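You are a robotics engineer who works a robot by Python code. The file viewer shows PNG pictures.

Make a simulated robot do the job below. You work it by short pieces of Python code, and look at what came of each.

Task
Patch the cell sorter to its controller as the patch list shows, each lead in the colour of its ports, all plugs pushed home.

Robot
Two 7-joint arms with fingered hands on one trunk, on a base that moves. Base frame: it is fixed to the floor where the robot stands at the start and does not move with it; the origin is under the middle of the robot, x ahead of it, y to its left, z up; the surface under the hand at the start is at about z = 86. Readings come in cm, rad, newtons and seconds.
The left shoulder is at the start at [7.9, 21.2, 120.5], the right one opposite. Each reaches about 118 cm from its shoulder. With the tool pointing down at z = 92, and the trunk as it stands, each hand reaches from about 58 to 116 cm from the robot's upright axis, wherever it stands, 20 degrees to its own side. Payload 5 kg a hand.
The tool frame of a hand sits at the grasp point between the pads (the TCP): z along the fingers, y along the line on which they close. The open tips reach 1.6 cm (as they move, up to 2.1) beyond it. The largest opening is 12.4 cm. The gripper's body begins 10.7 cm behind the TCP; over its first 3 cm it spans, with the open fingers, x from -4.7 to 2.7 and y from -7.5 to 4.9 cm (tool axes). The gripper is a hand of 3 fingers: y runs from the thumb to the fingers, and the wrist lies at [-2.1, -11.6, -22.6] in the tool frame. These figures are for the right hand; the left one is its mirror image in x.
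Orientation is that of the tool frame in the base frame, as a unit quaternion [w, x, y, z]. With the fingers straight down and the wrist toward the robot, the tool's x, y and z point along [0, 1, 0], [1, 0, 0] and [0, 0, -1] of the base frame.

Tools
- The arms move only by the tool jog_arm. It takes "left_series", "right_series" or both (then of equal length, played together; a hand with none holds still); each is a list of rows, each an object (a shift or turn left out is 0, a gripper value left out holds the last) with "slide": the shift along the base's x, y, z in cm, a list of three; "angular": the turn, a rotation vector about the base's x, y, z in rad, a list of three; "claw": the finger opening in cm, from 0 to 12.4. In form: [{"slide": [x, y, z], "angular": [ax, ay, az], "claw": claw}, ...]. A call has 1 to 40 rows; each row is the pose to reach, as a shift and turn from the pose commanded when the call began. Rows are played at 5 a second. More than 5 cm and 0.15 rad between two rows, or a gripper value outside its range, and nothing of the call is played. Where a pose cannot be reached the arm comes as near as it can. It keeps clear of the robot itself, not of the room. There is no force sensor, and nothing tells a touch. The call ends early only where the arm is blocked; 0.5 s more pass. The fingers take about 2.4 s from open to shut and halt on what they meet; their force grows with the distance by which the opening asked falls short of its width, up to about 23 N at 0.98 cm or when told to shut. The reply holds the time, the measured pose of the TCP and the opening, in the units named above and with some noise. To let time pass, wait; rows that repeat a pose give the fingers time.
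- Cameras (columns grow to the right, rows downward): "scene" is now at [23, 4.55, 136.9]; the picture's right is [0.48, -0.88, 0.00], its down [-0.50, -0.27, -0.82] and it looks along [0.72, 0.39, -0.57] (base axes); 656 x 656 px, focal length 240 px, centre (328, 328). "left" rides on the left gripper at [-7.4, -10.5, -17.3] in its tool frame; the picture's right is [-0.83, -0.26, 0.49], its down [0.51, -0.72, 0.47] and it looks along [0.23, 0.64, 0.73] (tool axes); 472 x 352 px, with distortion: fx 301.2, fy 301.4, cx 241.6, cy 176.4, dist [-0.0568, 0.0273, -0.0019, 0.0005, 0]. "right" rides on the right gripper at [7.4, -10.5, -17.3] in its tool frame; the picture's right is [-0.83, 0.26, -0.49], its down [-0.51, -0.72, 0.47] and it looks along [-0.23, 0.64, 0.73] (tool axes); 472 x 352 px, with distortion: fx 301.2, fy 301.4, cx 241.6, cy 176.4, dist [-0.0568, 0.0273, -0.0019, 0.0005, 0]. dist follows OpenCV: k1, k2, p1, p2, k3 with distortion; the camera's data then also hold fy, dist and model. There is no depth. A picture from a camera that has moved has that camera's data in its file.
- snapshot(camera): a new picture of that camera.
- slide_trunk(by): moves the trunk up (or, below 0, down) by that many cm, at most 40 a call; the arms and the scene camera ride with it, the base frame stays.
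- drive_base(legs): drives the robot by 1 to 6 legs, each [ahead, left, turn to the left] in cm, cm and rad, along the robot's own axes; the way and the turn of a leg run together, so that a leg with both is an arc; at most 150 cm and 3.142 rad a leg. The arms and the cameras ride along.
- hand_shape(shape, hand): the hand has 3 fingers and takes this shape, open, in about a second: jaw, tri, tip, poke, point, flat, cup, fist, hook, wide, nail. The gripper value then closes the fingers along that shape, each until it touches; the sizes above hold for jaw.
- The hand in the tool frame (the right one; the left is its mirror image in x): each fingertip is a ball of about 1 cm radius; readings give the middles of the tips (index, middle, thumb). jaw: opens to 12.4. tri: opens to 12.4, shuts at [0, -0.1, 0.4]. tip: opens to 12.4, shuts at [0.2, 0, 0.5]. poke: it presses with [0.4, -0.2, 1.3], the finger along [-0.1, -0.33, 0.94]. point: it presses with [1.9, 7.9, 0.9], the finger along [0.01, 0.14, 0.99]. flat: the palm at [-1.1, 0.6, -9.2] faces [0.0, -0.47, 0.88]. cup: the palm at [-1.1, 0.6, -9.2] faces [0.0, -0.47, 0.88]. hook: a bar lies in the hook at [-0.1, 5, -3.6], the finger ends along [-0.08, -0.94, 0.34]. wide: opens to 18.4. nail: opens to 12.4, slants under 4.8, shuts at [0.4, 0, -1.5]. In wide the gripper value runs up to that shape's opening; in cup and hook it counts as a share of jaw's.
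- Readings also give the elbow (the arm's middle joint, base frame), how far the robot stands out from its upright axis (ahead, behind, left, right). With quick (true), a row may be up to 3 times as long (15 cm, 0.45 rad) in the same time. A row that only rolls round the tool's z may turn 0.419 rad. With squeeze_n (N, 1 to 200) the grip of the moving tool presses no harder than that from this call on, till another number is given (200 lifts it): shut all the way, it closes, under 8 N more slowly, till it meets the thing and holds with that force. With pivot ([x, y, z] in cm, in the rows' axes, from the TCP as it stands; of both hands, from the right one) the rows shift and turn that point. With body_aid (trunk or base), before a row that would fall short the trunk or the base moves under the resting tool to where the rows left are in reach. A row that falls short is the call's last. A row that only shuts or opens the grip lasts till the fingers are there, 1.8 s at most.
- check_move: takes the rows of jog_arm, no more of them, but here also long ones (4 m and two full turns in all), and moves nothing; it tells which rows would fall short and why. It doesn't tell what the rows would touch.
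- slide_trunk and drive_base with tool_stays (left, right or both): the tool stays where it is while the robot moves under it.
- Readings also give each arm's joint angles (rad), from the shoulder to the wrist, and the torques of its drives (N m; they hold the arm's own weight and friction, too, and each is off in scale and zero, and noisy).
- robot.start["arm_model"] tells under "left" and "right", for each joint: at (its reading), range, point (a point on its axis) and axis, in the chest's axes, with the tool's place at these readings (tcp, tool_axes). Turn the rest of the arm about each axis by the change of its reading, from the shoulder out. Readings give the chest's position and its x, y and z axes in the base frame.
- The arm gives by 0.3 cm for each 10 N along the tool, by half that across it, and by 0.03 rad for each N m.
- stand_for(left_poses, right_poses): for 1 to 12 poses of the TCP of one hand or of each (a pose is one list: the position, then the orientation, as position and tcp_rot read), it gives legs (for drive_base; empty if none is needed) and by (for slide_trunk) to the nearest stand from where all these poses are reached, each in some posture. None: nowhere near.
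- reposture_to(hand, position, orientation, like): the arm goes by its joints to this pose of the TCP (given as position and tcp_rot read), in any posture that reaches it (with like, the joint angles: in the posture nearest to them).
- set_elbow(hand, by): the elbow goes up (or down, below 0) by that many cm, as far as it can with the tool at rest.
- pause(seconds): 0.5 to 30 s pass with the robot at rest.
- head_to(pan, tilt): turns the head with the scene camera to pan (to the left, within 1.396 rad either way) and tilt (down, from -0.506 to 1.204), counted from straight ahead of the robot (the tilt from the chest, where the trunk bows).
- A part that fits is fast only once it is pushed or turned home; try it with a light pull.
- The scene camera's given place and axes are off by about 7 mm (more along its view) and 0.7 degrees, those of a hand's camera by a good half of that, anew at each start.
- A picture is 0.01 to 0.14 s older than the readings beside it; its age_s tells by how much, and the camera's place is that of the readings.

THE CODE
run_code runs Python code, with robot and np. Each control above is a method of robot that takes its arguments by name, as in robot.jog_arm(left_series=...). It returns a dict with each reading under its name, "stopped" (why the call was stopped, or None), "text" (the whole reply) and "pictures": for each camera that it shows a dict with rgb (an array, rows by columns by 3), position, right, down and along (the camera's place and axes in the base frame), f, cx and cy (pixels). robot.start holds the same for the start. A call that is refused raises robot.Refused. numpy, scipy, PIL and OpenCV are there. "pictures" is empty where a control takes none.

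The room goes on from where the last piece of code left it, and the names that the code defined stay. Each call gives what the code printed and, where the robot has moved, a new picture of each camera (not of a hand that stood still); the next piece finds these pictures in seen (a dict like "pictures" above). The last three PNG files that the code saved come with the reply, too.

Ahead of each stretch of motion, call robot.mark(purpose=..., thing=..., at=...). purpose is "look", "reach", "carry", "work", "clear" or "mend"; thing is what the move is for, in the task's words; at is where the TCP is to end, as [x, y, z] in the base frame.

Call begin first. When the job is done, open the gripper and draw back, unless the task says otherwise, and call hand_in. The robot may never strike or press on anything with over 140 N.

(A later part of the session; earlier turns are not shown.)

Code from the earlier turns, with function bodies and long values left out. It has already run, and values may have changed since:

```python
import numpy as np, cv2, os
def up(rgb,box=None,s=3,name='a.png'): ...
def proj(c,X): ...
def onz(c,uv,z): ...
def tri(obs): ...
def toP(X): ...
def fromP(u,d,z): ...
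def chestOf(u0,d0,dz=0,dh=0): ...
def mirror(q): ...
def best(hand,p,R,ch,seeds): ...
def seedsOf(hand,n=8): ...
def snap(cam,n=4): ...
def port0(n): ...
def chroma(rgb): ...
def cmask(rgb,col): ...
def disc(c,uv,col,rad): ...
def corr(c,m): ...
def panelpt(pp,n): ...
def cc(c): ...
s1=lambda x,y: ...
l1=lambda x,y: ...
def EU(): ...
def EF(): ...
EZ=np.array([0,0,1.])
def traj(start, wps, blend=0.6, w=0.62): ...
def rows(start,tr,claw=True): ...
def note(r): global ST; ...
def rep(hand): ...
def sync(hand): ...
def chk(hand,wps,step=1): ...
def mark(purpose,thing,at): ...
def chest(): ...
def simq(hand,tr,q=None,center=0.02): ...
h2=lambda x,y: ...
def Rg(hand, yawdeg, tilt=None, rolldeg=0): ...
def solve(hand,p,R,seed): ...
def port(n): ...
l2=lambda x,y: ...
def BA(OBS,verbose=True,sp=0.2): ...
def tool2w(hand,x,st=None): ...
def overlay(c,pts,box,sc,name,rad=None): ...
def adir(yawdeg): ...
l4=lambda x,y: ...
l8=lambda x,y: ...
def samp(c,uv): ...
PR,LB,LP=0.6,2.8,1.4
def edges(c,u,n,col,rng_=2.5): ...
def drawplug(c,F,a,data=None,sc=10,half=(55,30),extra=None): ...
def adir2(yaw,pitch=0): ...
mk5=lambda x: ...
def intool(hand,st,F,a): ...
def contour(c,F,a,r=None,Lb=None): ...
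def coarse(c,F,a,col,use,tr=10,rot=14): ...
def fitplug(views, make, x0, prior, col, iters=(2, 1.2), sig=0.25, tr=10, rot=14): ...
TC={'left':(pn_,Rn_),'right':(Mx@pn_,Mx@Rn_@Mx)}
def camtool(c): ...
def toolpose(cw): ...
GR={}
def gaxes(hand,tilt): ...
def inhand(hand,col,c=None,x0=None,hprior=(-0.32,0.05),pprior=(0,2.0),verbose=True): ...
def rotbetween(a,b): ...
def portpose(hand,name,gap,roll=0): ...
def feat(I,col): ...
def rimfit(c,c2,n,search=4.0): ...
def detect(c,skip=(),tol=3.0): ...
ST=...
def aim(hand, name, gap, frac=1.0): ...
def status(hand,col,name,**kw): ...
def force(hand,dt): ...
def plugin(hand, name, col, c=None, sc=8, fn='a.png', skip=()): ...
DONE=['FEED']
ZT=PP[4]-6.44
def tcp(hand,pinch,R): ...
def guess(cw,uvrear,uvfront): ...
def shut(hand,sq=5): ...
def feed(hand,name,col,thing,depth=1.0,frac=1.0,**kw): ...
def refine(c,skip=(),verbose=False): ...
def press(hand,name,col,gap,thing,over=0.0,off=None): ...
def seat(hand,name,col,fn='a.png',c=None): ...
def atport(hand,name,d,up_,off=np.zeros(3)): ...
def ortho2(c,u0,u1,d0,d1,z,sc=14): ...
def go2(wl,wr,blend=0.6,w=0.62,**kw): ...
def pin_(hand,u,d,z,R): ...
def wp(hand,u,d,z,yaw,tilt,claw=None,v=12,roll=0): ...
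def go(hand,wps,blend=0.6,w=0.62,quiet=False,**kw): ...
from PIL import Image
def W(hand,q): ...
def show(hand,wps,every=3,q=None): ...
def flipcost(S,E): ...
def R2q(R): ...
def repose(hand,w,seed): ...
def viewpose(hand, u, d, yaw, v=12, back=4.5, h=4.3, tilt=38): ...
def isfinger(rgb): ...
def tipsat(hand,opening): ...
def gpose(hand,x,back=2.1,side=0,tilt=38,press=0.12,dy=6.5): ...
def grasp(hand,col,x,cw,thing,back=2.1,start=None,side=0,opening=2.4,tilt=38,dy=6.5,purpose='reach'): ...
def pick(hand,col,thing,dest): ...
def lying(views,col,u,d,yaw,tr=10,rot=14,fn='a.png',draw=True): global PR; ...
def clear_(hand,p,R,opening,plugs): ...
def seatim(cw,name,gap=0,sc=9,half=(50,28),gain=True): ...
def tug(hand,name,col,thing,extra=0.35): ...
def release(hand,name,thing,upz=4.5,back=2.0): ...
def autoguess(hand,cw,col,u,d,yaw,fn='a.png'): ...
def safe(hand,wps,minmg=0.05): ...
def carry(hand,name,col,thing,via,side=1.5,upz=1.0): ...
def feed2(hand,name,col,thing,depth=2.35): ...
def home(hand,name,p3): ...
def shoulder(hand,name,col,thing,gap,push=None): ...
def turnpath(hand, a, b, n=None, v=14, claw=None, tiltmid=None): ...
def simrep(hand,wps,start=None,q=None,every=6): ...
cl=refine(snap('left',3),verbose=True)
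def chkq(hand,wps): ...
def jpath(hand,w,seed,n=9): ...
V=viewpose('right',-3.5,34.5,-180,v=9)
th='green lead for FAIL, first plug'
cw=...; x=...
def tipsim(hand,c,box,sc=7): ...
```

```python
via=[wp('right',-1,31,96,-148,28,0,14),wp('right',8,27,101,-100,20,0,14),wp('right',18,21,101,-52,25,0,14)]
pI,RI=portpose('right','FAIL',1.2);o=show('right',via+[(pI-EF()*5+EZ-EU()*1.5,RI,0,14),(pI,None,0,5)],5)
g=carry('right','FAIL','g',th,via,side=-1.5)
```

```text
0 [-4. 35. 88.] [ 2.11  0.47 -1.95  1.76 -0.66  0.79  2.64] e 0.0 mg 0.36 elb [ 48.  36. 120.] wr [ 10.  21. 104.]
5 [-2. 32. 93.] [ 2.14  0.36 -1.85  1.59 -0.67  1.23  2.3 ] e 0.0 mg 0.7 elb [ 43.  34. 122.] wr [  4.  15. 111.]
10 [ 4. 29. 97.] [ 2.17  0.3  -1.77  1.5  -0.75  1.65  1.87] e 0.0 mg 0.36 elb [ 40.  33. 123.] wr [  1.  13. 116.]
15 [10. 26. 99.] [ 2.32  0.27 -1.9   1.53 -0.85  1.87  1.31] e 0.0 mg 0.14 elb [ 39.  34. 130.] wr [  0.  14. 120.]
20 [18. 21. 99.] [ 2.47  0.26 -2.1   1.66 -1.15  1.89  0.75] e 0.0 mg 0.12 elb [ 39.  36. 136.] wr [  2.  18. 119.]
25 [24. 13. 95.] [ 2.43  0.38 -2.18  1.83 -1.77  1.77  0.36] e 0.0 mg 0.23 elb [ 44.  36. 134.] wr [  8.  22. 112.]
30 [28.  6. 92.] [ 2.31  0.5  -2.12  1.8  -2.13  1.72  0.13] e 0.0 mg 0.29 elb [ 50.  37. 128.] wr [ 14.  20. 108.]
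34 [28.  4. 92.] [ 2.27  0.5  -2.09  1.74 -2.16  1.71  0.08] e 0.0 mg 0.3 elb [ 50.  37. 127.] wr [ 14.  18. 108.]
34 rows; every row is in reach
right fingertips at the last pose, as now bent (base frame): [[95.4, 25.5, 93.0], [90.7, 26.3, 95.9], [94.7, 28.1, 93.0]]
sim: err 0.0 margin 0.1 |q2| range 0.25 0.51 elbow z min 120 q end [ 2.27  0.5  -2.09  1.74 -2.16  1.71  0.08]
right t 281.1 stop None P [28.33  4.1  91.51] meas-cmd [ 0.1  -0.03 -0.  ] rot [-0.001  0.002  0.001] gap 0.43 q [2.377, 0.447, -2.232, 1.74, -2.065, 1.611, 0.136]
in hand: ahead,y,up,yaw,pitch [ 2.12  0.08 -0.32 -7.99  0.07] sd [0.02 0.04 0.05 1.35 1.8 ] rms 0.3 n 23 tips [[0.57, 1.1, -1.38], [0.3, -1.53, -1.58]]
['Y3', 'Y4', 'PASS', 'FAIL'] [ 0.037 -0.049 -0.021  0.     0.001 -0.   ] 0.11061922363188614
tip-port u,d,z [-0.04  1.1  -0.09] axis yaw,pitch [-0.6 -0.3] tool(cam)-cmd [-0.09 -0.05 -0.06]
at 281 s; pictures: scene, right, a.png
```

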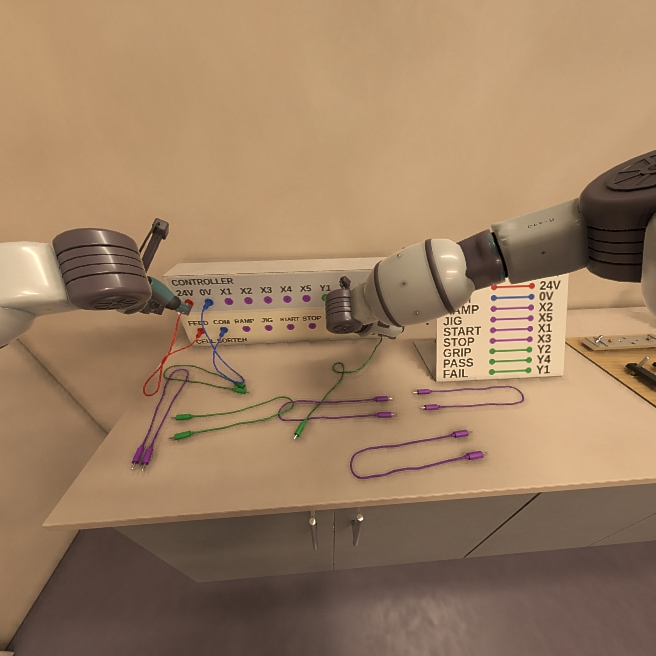

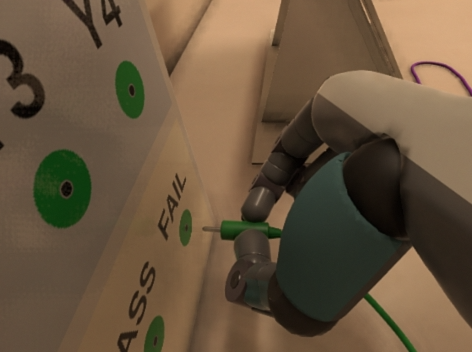

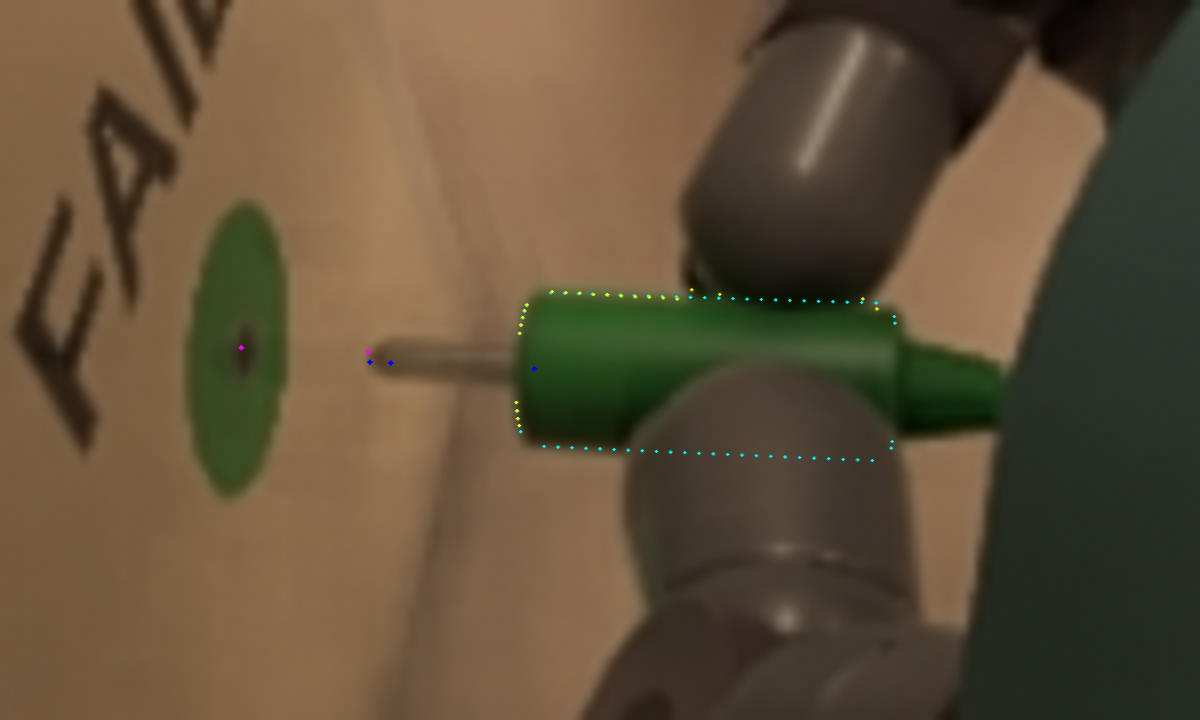

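```python
def inhand(hand,col,c=None,x0=None,hprior=(-0.32,0.05),pprior=(0,2.0),verbose=True):
    c=c or snap(hand);ct=camtool(c);A,Y,U=gaxes(hand,GR[hand]['tilt']);t=np.array(ST[hand+'_fingertips']);mid=(t[0]+t[2])/2
    def mk(x):
        yw_,pt_=np.radians(x[3:5]);a=(A*np.cos(yw_)+Y*np.sin(yw_))*np.cos(pt_)+U*np.sin(pt_)
        return mid+Y*x[1]+U*x[2]+a*x[0],a
    x0=np.array(GR[hand].get('x',[2.1,0.08,-0.32,-6.5,0]) if x0 is None else x0)
    x,sd,data,rms=fitplug([(ct,1)],mk,x0,lambda x:np.array([(x[0]-x0[0])/1,(x[1]-0.05)/0.25,(x[2]-hprior[0])/hprior[1],(x[3]+7)/10,(x[4]-pprior[0])/pprior[1]]),col)
    GR[hand].update(x=x,F=mk(x)[0],a=mk(x)[1],c=c,ct=ct,data=data)
    if verbose: print('in hand: ahead,y,up,yaw,pitch',x.round(2),'sd',sd.round(2),'rms',round(rms,2),'n',data[0][1].sum(),'tips',t[[0,2]].tolist())
    return GR[hand]
def feed2(hand,name,col,thing,depth=2.35):
    p1,R1_=aim(hand,name,0.55);p2,_=aim(hand,name,-0.6);p3,_=aim(hand,name,-depth)
    mark('work',thing+', push the plug home in '+name,p3)
    GR[hand]['tq']=np.array(ST[hand+'_joint torques'])
    go(hand,[(p1,R1_,0,2.5),(p2,None,0,2)],blend=0.3,w=0.25)
    f=force(hand,np.array(ST[hand+'_joint torques'])-GR[hand]['tq']);c=snap(hand,2);x_old=GR[hand]['x'].copy()
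    g=inhand(hand,col,c);cw=refine(c,skip=(name,));pw,Rw=toolpose(cw);tip=pw+Rw@(g['F']+g['a']*LP);e=toP(tip)-toP(port(name));print('entered',e.round(2),'force',f)
    GR[hand]['p3']=p3
    Image.fromarray(drawplug(cw,pw+Rw@g['F'],Rw@g['a'],g['data'][0][2],sc=6,half=(75,45),extra=[port(name)])).save('b.png')
    if e[1]>-0.25 or abs(g['x'][3]-x_old[3])>6 or f[1]>5.8: print('NOT IN?');return False
    return home(hand,name,p3)
feed2('right','FAIL','g',th)
```

```text
right t 282.7 stop None P [28.22  2.55 91.66] meas-cmd [-0.08  0.13  0.07] rot [ 0.    -0.004 -0.003] gap 0.42 q [2.37, 0.438, -2.231, 1.7, -2.077, 1.592, 0.11]
in hand: ahead,y,up,yaw,pitch [ 2.08  0.08 -0.31 -8.89 -0.05] sd [0.02 0.04 0.05 1.23 1.72] rms 0.12 n 22 tips [[0.57, 1.1, -1.38], [0.17, -1.56, -1.6]]
entered [-0.06 -0.44  0.09] force [0.8 3.2 0.2]
right t 284.4 stop None P [28.22  1.26 91.68] meas-cmd [-0.08  0.58  0.09] rot [-0.002 -0.004 -0.003] gap 0.36 q [2.361, 0.426, -2.227, 1.66, -2.077, 1.58, 0.086]
force [ 0.4 14.6  0.2] [[0.57, 1.1, -1.38], [-1.2, -0.34, -7.01], [0.09, -1.53, -1.64]]
['Y3', 'Y4'] [ 0.054  0.034  0.036 -0.     0.     0.   ] 0.026959544551615977
at 284 s; pictures: scene, right, b.png, a.png
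```

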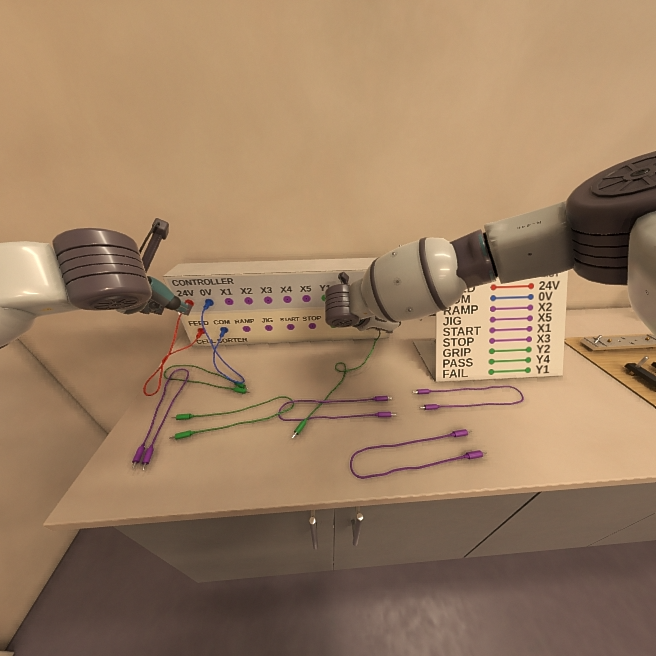

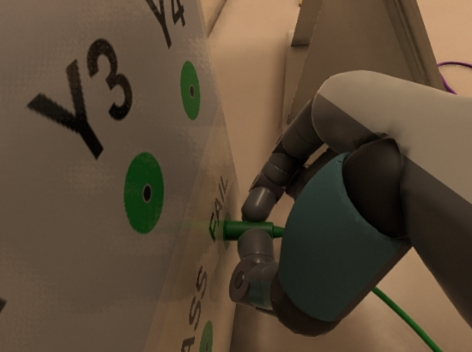

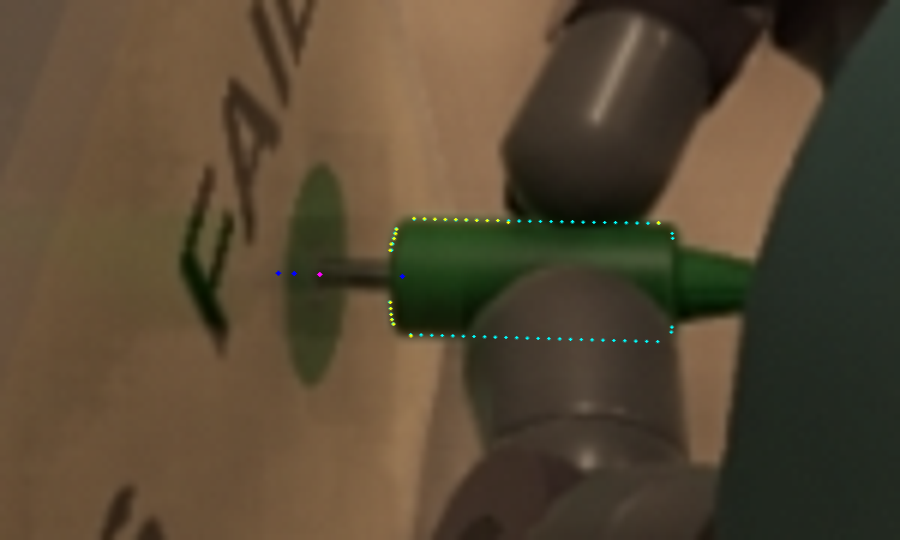

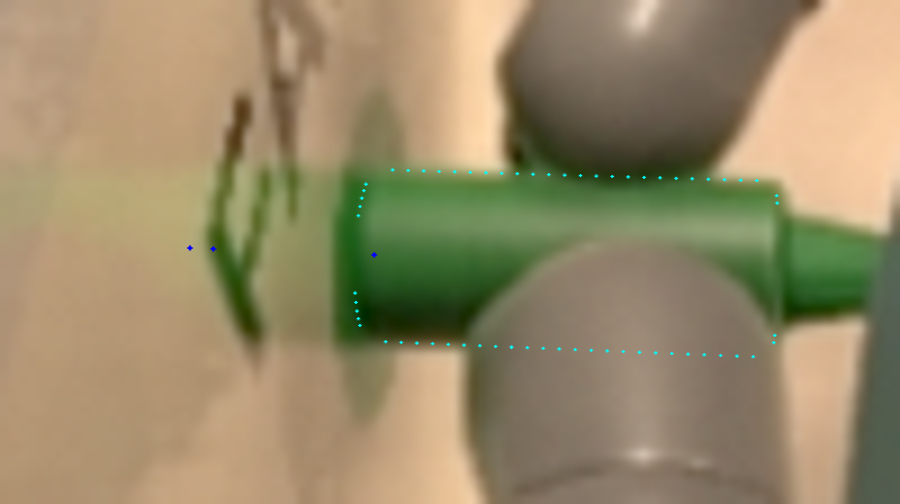

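```python
Image.fromarray(tug('right','FAIL','g',th,0.4)).save('a.png')
DONE.append('FAIL')
Wr=release('right','FAIL','green lead')+[wp('right',33,16,105,0,38,2.4,14),wp('right',50,23,111,18,35,2.4,16)]
if safe('right',Wr): go('right',Wr,blend=0.4)
cs=refine(snap('scene',5));Image.fromarray(ortho2(cs,-45,45,-2,50,ZT+0.3,14)).save('o.png');up(cs['rgb'],(150,310,300,430),7,'s.png')
```

```text
right t 285.5 stop None P [28.29  1.6  91.62] meas-cmd [-0.01 -0.05  0.03] rot [ 0.002 -0.004 -0.002] gap 0.33 q [2.363, 0.435, -2.225, 1.676, -2.08, 1.585, 0.094]
pull force [ 2.5 -3.4 -1.2]
['Y3', 'Y4'] [ 0.087  0.1   -0.062 -0.     0.001  0.   ] 0.10849697014293724
21 rows; every row is in reach
right fingertips at the last pose, as now bent (base frame): [[84.9, -0.4, 111.0], [80.2, -2.1, 114.6], [83.1, 1.5, 111.0]]
sim: err 0.0 margin 0.18 |q2| range 0.47 1.43 elbow z min 121 q end [ 2.16  1.43 -1.47  2.33 -2.31  1.6  -0.84]
right t 290.9 stop None P [ 49.93  22.5  109.55] meas-cmd [0.08 0.09 0.05] rot [ 0.    -0.003 -0.004] gap 2.31 q [2.595, 1.415, -1.953, 2.335, -2.288, 1.543, -0.777]
at 291 s; pictures: scene, right, a.png, o.png, s.png
```

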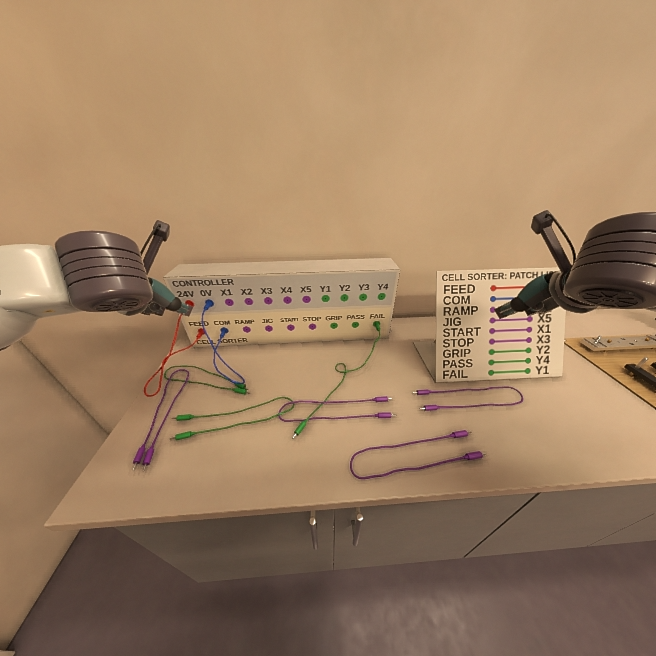

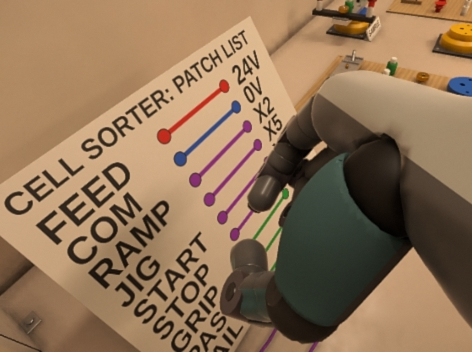

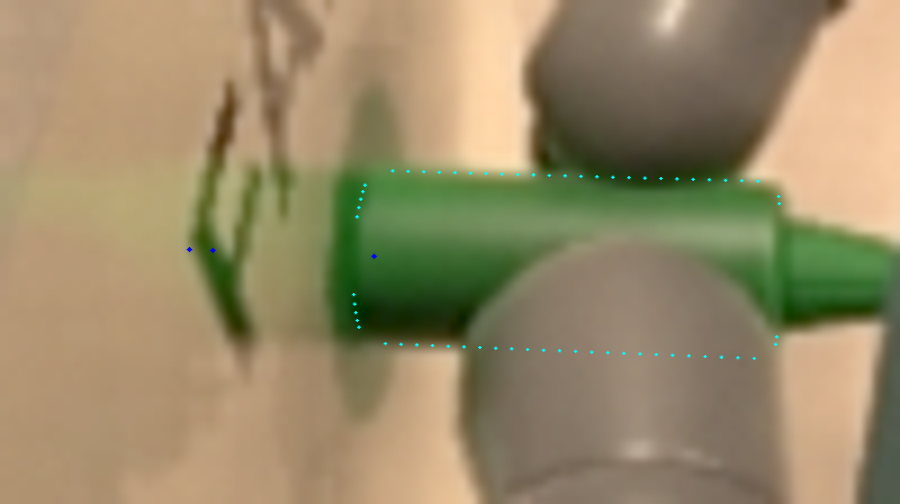

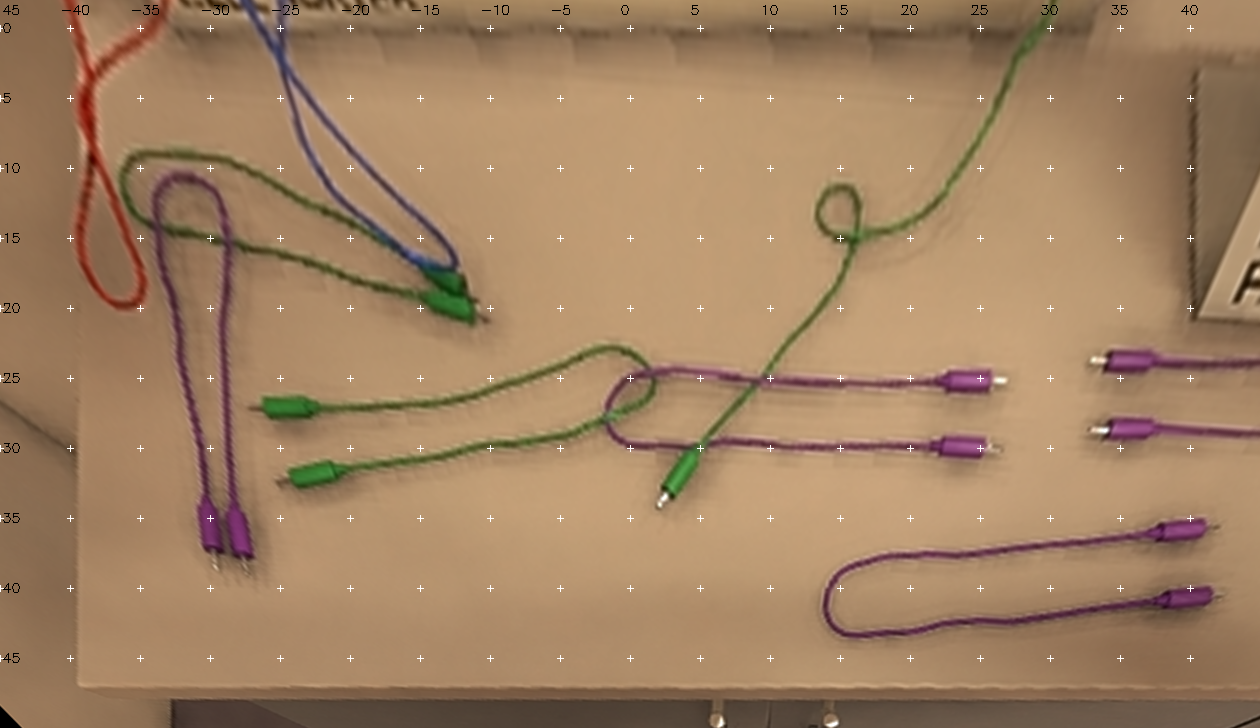

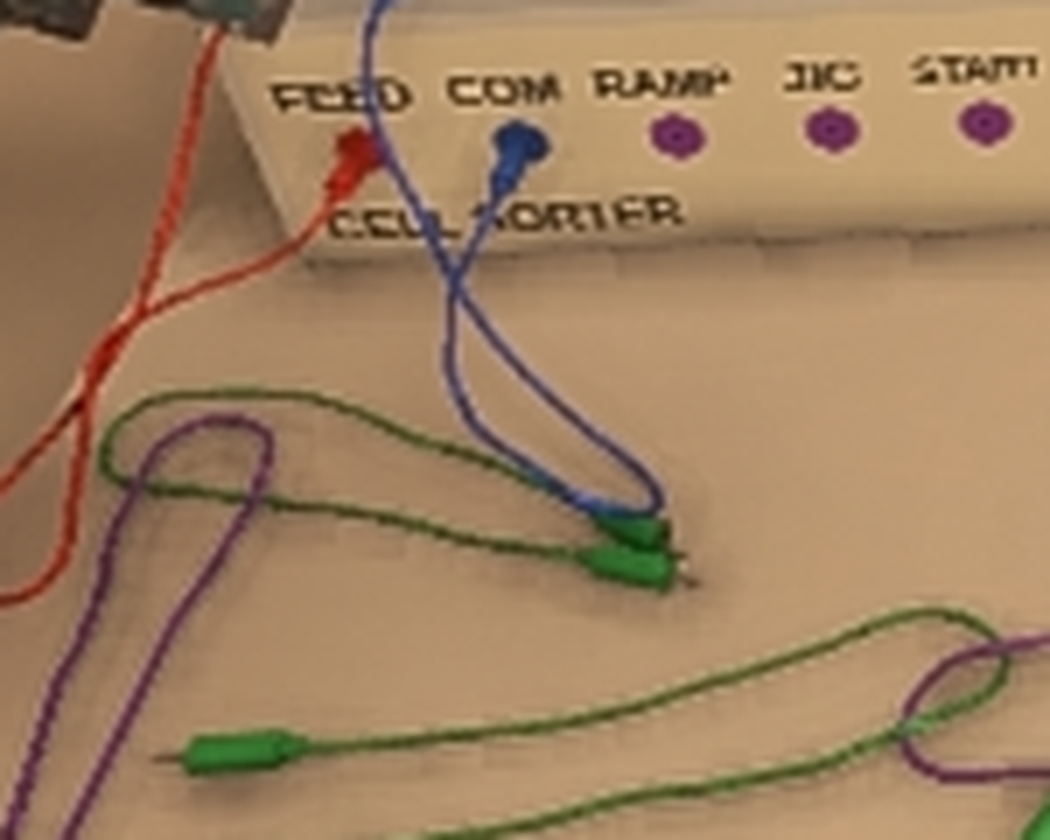

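```python
X,e=tri([(cw,(327,25)),(cs,(149,395))]);print('red tip',toP(X).round(1),e)
V=viewpose('left',-12.9,19.9,-103,v=8,back=4.0,h=4.6)
Wl=[wp('left',-19,21,103,-55,38,2.4,14),wp('left',-17,22,95,-88,38,2.4,12),V]
o=show('left',Wl,3);safe('left',Wl)
```

```text
red tip [-31.6  24.5  91.9] [0.8, 0.4]
0 [-24.  15. 108.] [ 2.33  1.16 -1.74  2.24 -2.36  1.58 -0.62] e 0.0 mg 0.27 elb [-56.  57. 125.] wr [-18.  33. 125.]
3 [-21.  17. 105.] [ 2.12  1.28 -1.58  2.32 -2.42  1.36 -0.84] e 0.0 mg 0.19 elb [-58.  62. 121.] wr [-21.  37. 122.]
6 [-18.  21. 101.] [ 1.91  1.38 -1.47  2.34 -2.4   1.   -1.15] e 0.0 mg 0.17 elb [-60.  67. 119.] wr [-25.  39. 117.]
9 [-17.  22.  96.] [ 1.75  1.41 -1.42  2.23 -2.16  0.65 -1.65] e 0.0 mg 0.29 elb [-60.  68. 117.] wr [-30.  36. 112.]
12 [-16.  20.  91.] [ 1.68  1.34 -1.41  2.07 -1.79  0.52 -2.19] e 0.0 mg 0.44 elb [-59.  66. 115.] wr [-32.  31. 108.]
15 [-16.  19.  89.] [ 1.63  1.3  -1.37  1.99 -1.65  0.52 -2.4 ] e 0.0 mg 0.52 elb [-59.  64. 114.] wr [-33.  29. 106.]
15 [-16.  19.  89.] [ 1.63  1.3  -1.37  1.99 -1.65  0.52 -2.4 ] e 0.0 mg 0.52 elb [-59.  64. 114.] wr [-33.  29. 106.]
16 rows; every row is in reach
left fingertips at the last pose, as now bent (base frame): [[70.4, 65.4, 90.7], [67.0, 68.9, 93.0], [65.9, 65.0, 90.9]]
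sim: err 0.0 margin 0.16 |q2| range 1.16 1.41 elbow z min 114 q end [ 1.63  1.3  -1.37  1.99 -1.65  0.52 -2.4 ]
at 291 s; pictures: scene
```

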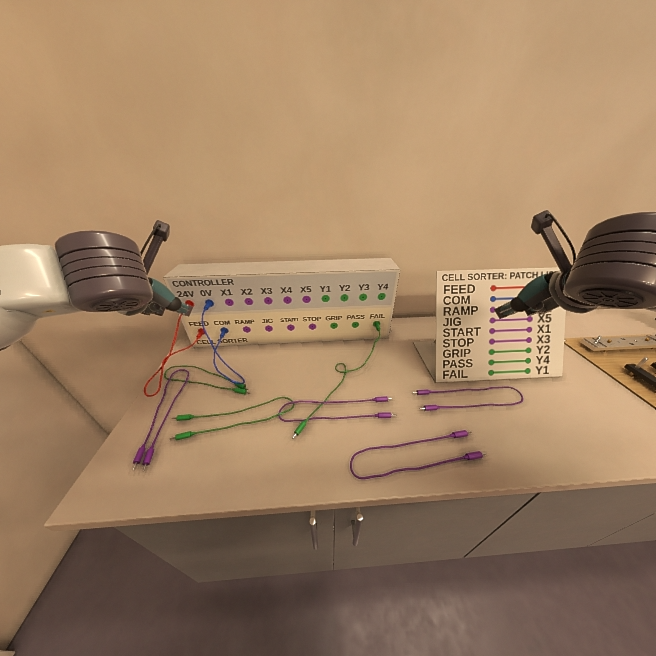

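```python
th='green lead for GRIP, first plug'
V=viewpose('left',-12.9,20.3,-101,v=8,back=5.2,h=4.6)
Wl=[wp('left',-17,19.5,103,-50,38,2.4,14),wp('left',-16,21,95,-82,38,2.4,12),V]
if safe('left',Wl):
    mark('reach',th,V[0]);go('left',Wl);cw=refine(snap('left'),verbose=True);up(cw['rgb'],(190,160,370,320),6,'l.png')
```

```text
15 rows; every row is in reach
left fingertips at the last pose, as now bent (base frame): [[69.8, 66.6, 90.7], [66.2, 70.0, 93.0], [65.3, 65.9, 90.9]]
sim: err 0.0 margin 0.17 |q2| range 1.16 1.36 elbow z min 115 q end [ 1.65  1.32 -1.4   2.01 -1.68  0.5  -2.35]
left t 294.3 stop None P [-17.36  19.34  89.38] meas-cmd [-0.04  0.02  0.03] rot [0.001 0.    0.001] gap 2.36 q [2.264, 1.295, -2.11, 2.009, -1.621, 0.328, -2.311]
['RAMP', 'JIG', 'START', 'STOP', 'GRIP', 'PASS'] [ 0.045 -0.074 -0.058  0.001  0.001 -0.   ] 0.036676951051539675
at 294 s; pictures: scene, left, l.png
```

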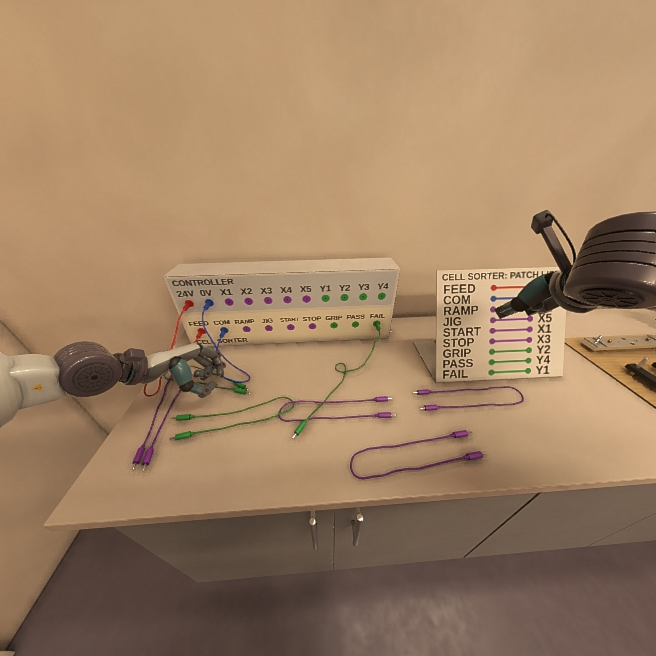

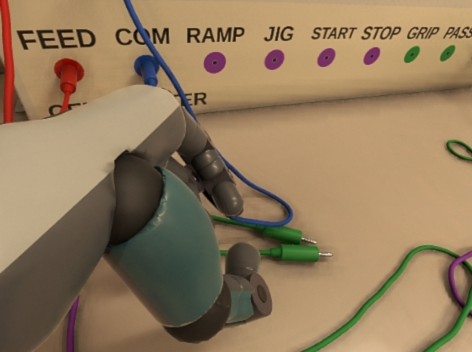

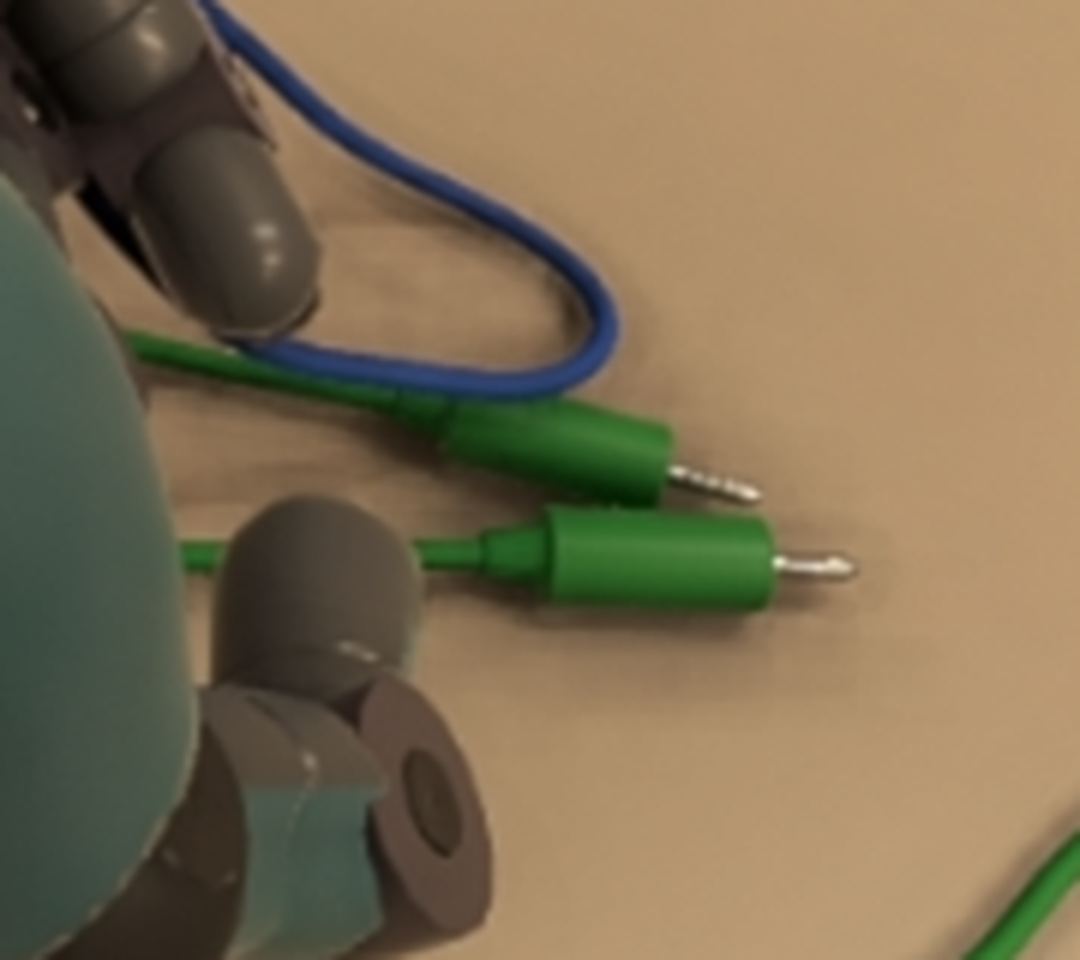

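```python
Z=lambda a,b:(190+a/6,160+b/6)
x=lying([cw],'g',*guess(cw,Z(550,555),Z(768,565)),tr=3,rot=4)
x2=lying([cw],'g',*guess(cw,Z(450,415),Z(665,468)),tr=3,rot=4,fn='b.png')
a=adir(x[2]);lat=np.cross(EZ,a);F=fromP(x[0],x[1],ZT+0.6)
for nm,uv,z in [('own cord',(450,553),0.5),('own cord',(200,556),0.3),('other cord',(330,382),0.45),('other cord',(150,345),0.3),('blue',(300,355),0.5),('blue',(450,385),0.4)]:
    X=onz(cw,Z(*uv),ZT+z)-F;print(nm,round(X@a,2),round(X@lat,2))
for b,s,o in [(5.2,-0.4,1.6),(5.8,-0.4,1.6),(6.2,-0.4,1.6)]: print(b,s,o,clear_('left',*gpose('left',x,b,s),o,[x,x2]))
```

```text
front face u,d,yaw [ -11.19   20.7  -108.99] sd [0.01 0.01 0.33] rms 0.27 n [45] edge excess px [0.06 0.08]
front face u,d,yaw [ -11.82   18.99 -123.22] sd [0.01 0.01 0.39] rms 0.1 n [26] edge excess px [0.01 0.  ]
own cord -4.14 -0.01
own cord -7.42 -0.13
other cord -5.67 2.62
other cord -8.22 3.17
blue -6.1 3.01
blue -3.94 2.72
5.2 -0.4 1.6 [[0.32, -0.39], [1.05, 2.9]]
5.8 -0.4 1.6 [[0.32, -0.11], [1.05, 3.12]]
6.2 -0.4 1.6 [[0.34, -0.01], [1.06, 3.3]]
at 294 s; pictures: a.png, b.png
```

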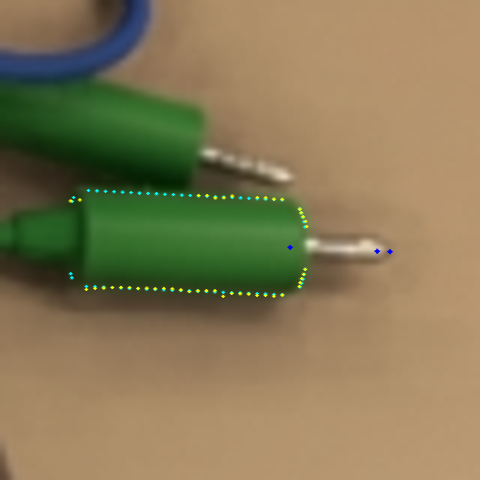

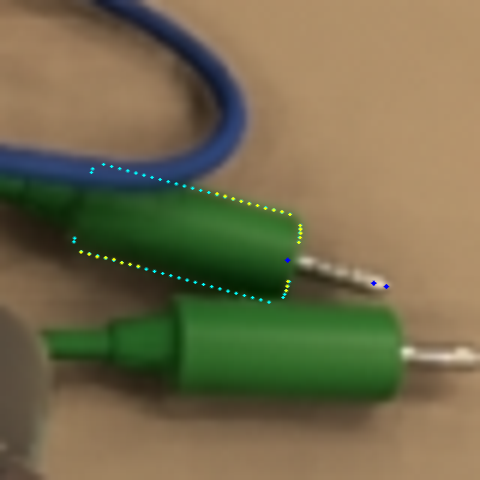

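```python
ok=grasp('left','g',x,cw,th+', by its cord',back=5.9,side=-0.5,opening=1.6)
if ok:
    shut('left');zp=ZT+0.95
    Wl=[wp('left',-15.6,21.2,zp,-94,38,0,4),wp('left',-12.4,21.9,zp,-80,38,0,4)]
    mark('work',th+', slide it clear of the other plug',Wl[-1][0]);go('left',Wl,blend=0.3,squeeze_n=5)
    cw=refine(snap('left'),verbose=True);up(cw['rgb'],(190,160,370,320),6,'l.png')
```

```text
left t 296.2 stop None P [-16.25  19.41  85.76] meas-cmd [-0.12  0.04  0.33] rot [ 0.005 -0.002  0.005] gap 1.69 q [2.15, 1.239, -2.054, 1.922, -1.244, 0.314, -2.786]
off [ 0.02 -0.06 -0.05] dz 0.33 [[-0.48, 1.81, -1.44], [1.25, -0.43, -5.67], [-0.32, -1.86, -1.75]]
shut: t 297.5 gap 0.0 [[-0.55, 0.69, -1.26], [1.25, -0.43, -5.67], [-0.4, -0.95, -1.62]]
left t 299.9 stop None P [-11.81  21.8   85.78] meas-cmd [-0.08  0.05  0.08] rot [-0.004 -0.003 -0.   ] gap 0.0 q [1.861, 1.272, -1.772, 2.189, -2.599, 0.557, -1.276]
['RAMP', 'JIG', 'START', 'STOP', 'GRIP'] [-0.01  -0.046 -0.029  0.001  0.    -0.001] 0.047088199652819185
at 300 s; pictures: scene, left, l.png
```

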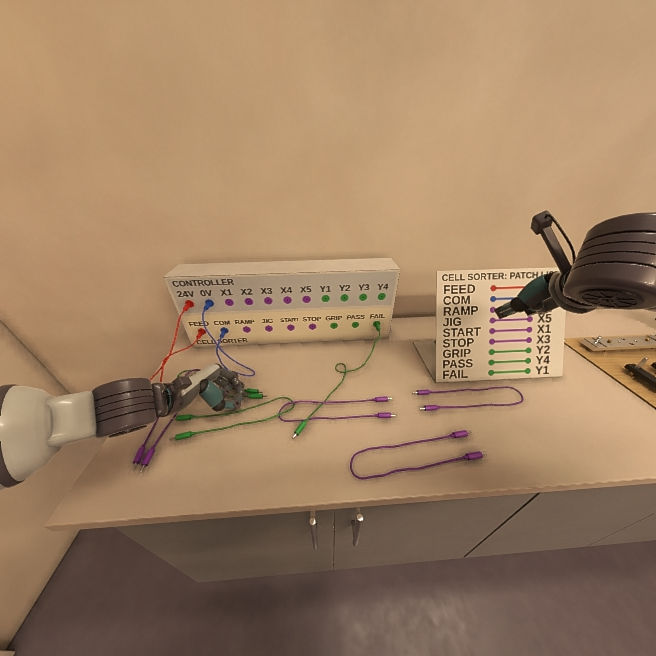

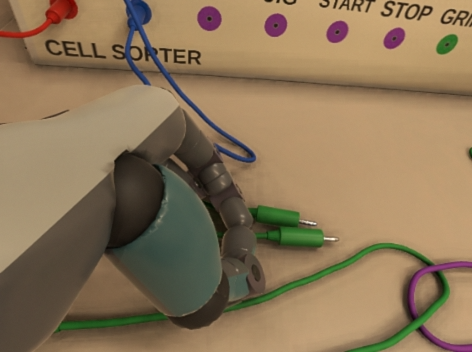

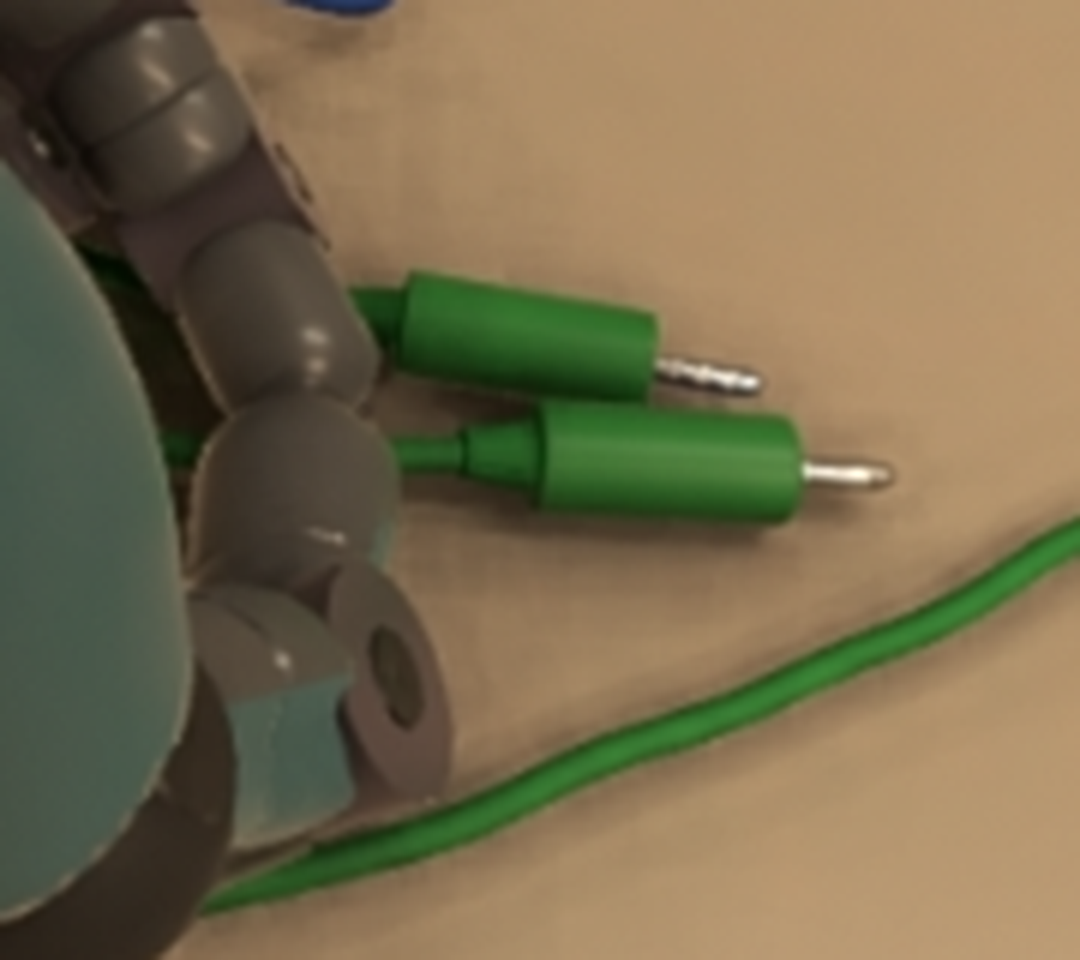

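```python
Wl=[wp('left',-12.0,21.9,ZT+3.6,-80,38,0,4)]
mark('mend',th+', lift it off the other plug',Wl[-1][0]);go('left',Wl,blend=0.3,squeeze_n=5)
cw=refine(snap('left'),verbose=True);up(cw['rgb'],(170,150,390,330),5,'l.png')
cs=refine(snap('scene',4));up(cs['rgb'],(170,340,310,440),7,'s.png')
```

```text
left t 301.3 stop None P [-11.37  21.76  88.3 ] meas-cmd [-0.04  0.02 -0.05] rot [-0.004 -0.003 -0.   ] gap 0.0 q [1.899, 1.279, -1.756, 2.215, -2.524, 0.592, -1.318]
['RAMP', 'JIG', 'START', 'STOP', 'GRIP'] [-0.037  0.024 -0.094  0.     0.001 -0.001] 0.13365570234691404
at 301 s; pictures: scene, left, l.png, s.png
```

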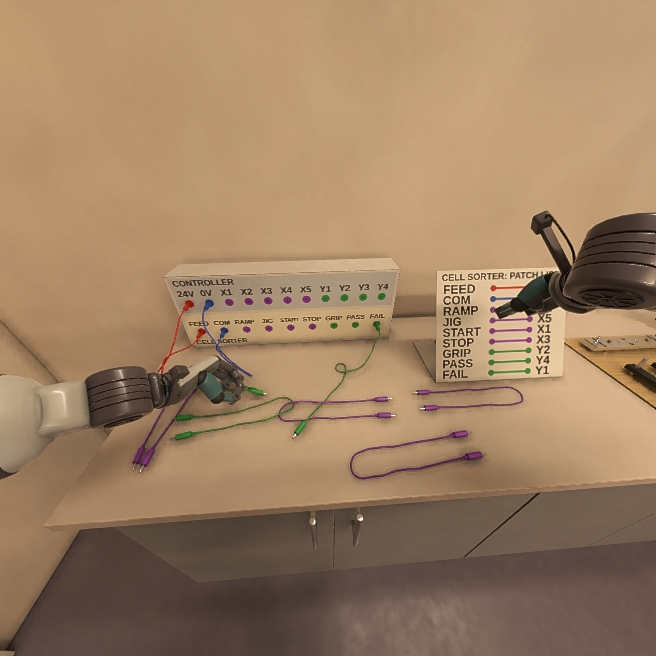

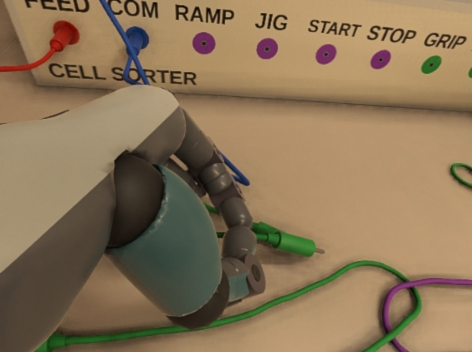

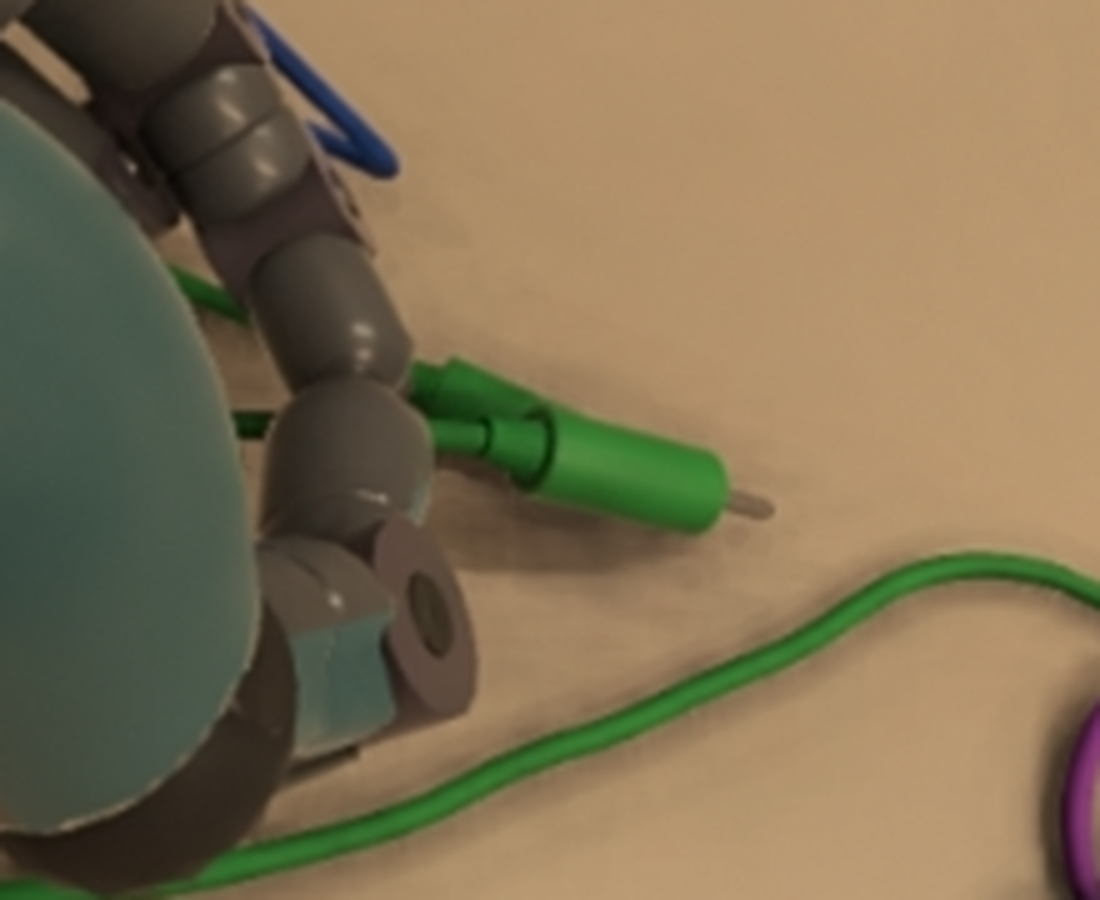

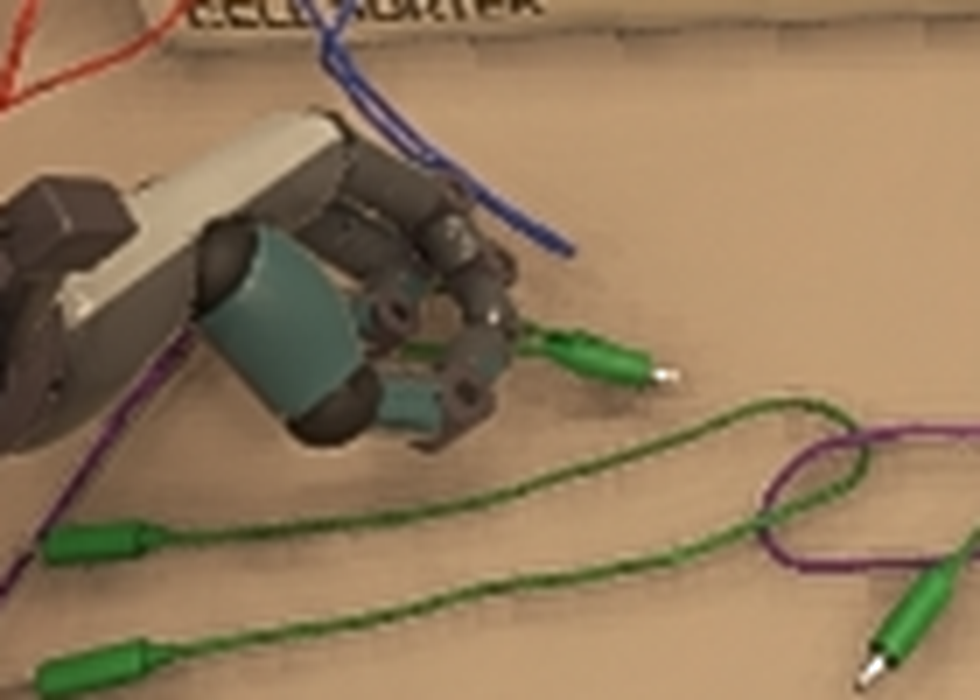

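```python
Wl=[wp('left',-8,19.5,ZT+4.6,-72,38,0,8),wp('left',-2.5,16,ZT+3.8,-60,38,0,8),wp('left',-2.8,16.2,ZT+0.95,-60,38,0,5)]
mark('carry',th+', set it on the clear table',Wl[-1][0]);go('left',Wl,blend=0.4,squeeze_n=5)
go('left',[(None,None,2.2,5,0.5),wp('left',-2.5,16,ZT+2.9,-60,38,2.2,5)],blend=0.2)
cw=refine(snap('left'),verbose=True);up(cw['rgb'],(170,150,390,330),5,'l.png')
cs=refine(snap('scene',4));Image.fromarray(ortho2(cs,-45,45,-2,50,ZT+0.3,14)).save('o.png')
```

```text
left t 304.3 stop None P [-2.25 15.78 85.8 ] meas-cmd [-0.03 -0.04  0.1 ] rot [ 0.003  0.001 -0.002] gap 0.0 q [1.81, 0.951, -1.688, 2.173, -2.805, 1.101, -0.805]
left t 307.1 stop None P [-1.95 15.57 87.62] meas-cmd [-0.02 -0.05 -0.03] rot [ 0.005  0.    -0.001] gap 2.18 q [1.833, 0.949, -1.67, 2.183, -2.765, 1.121, -0.824]
['RAMP', 'JIG', 'START', 'STOP', 'GRIP'] [-0.047 -0.038 -0.052  0.001 -0.    -0.   ] 0.03472220314290553
at 307 s; pictures: scene, left, l.png, o.png
```

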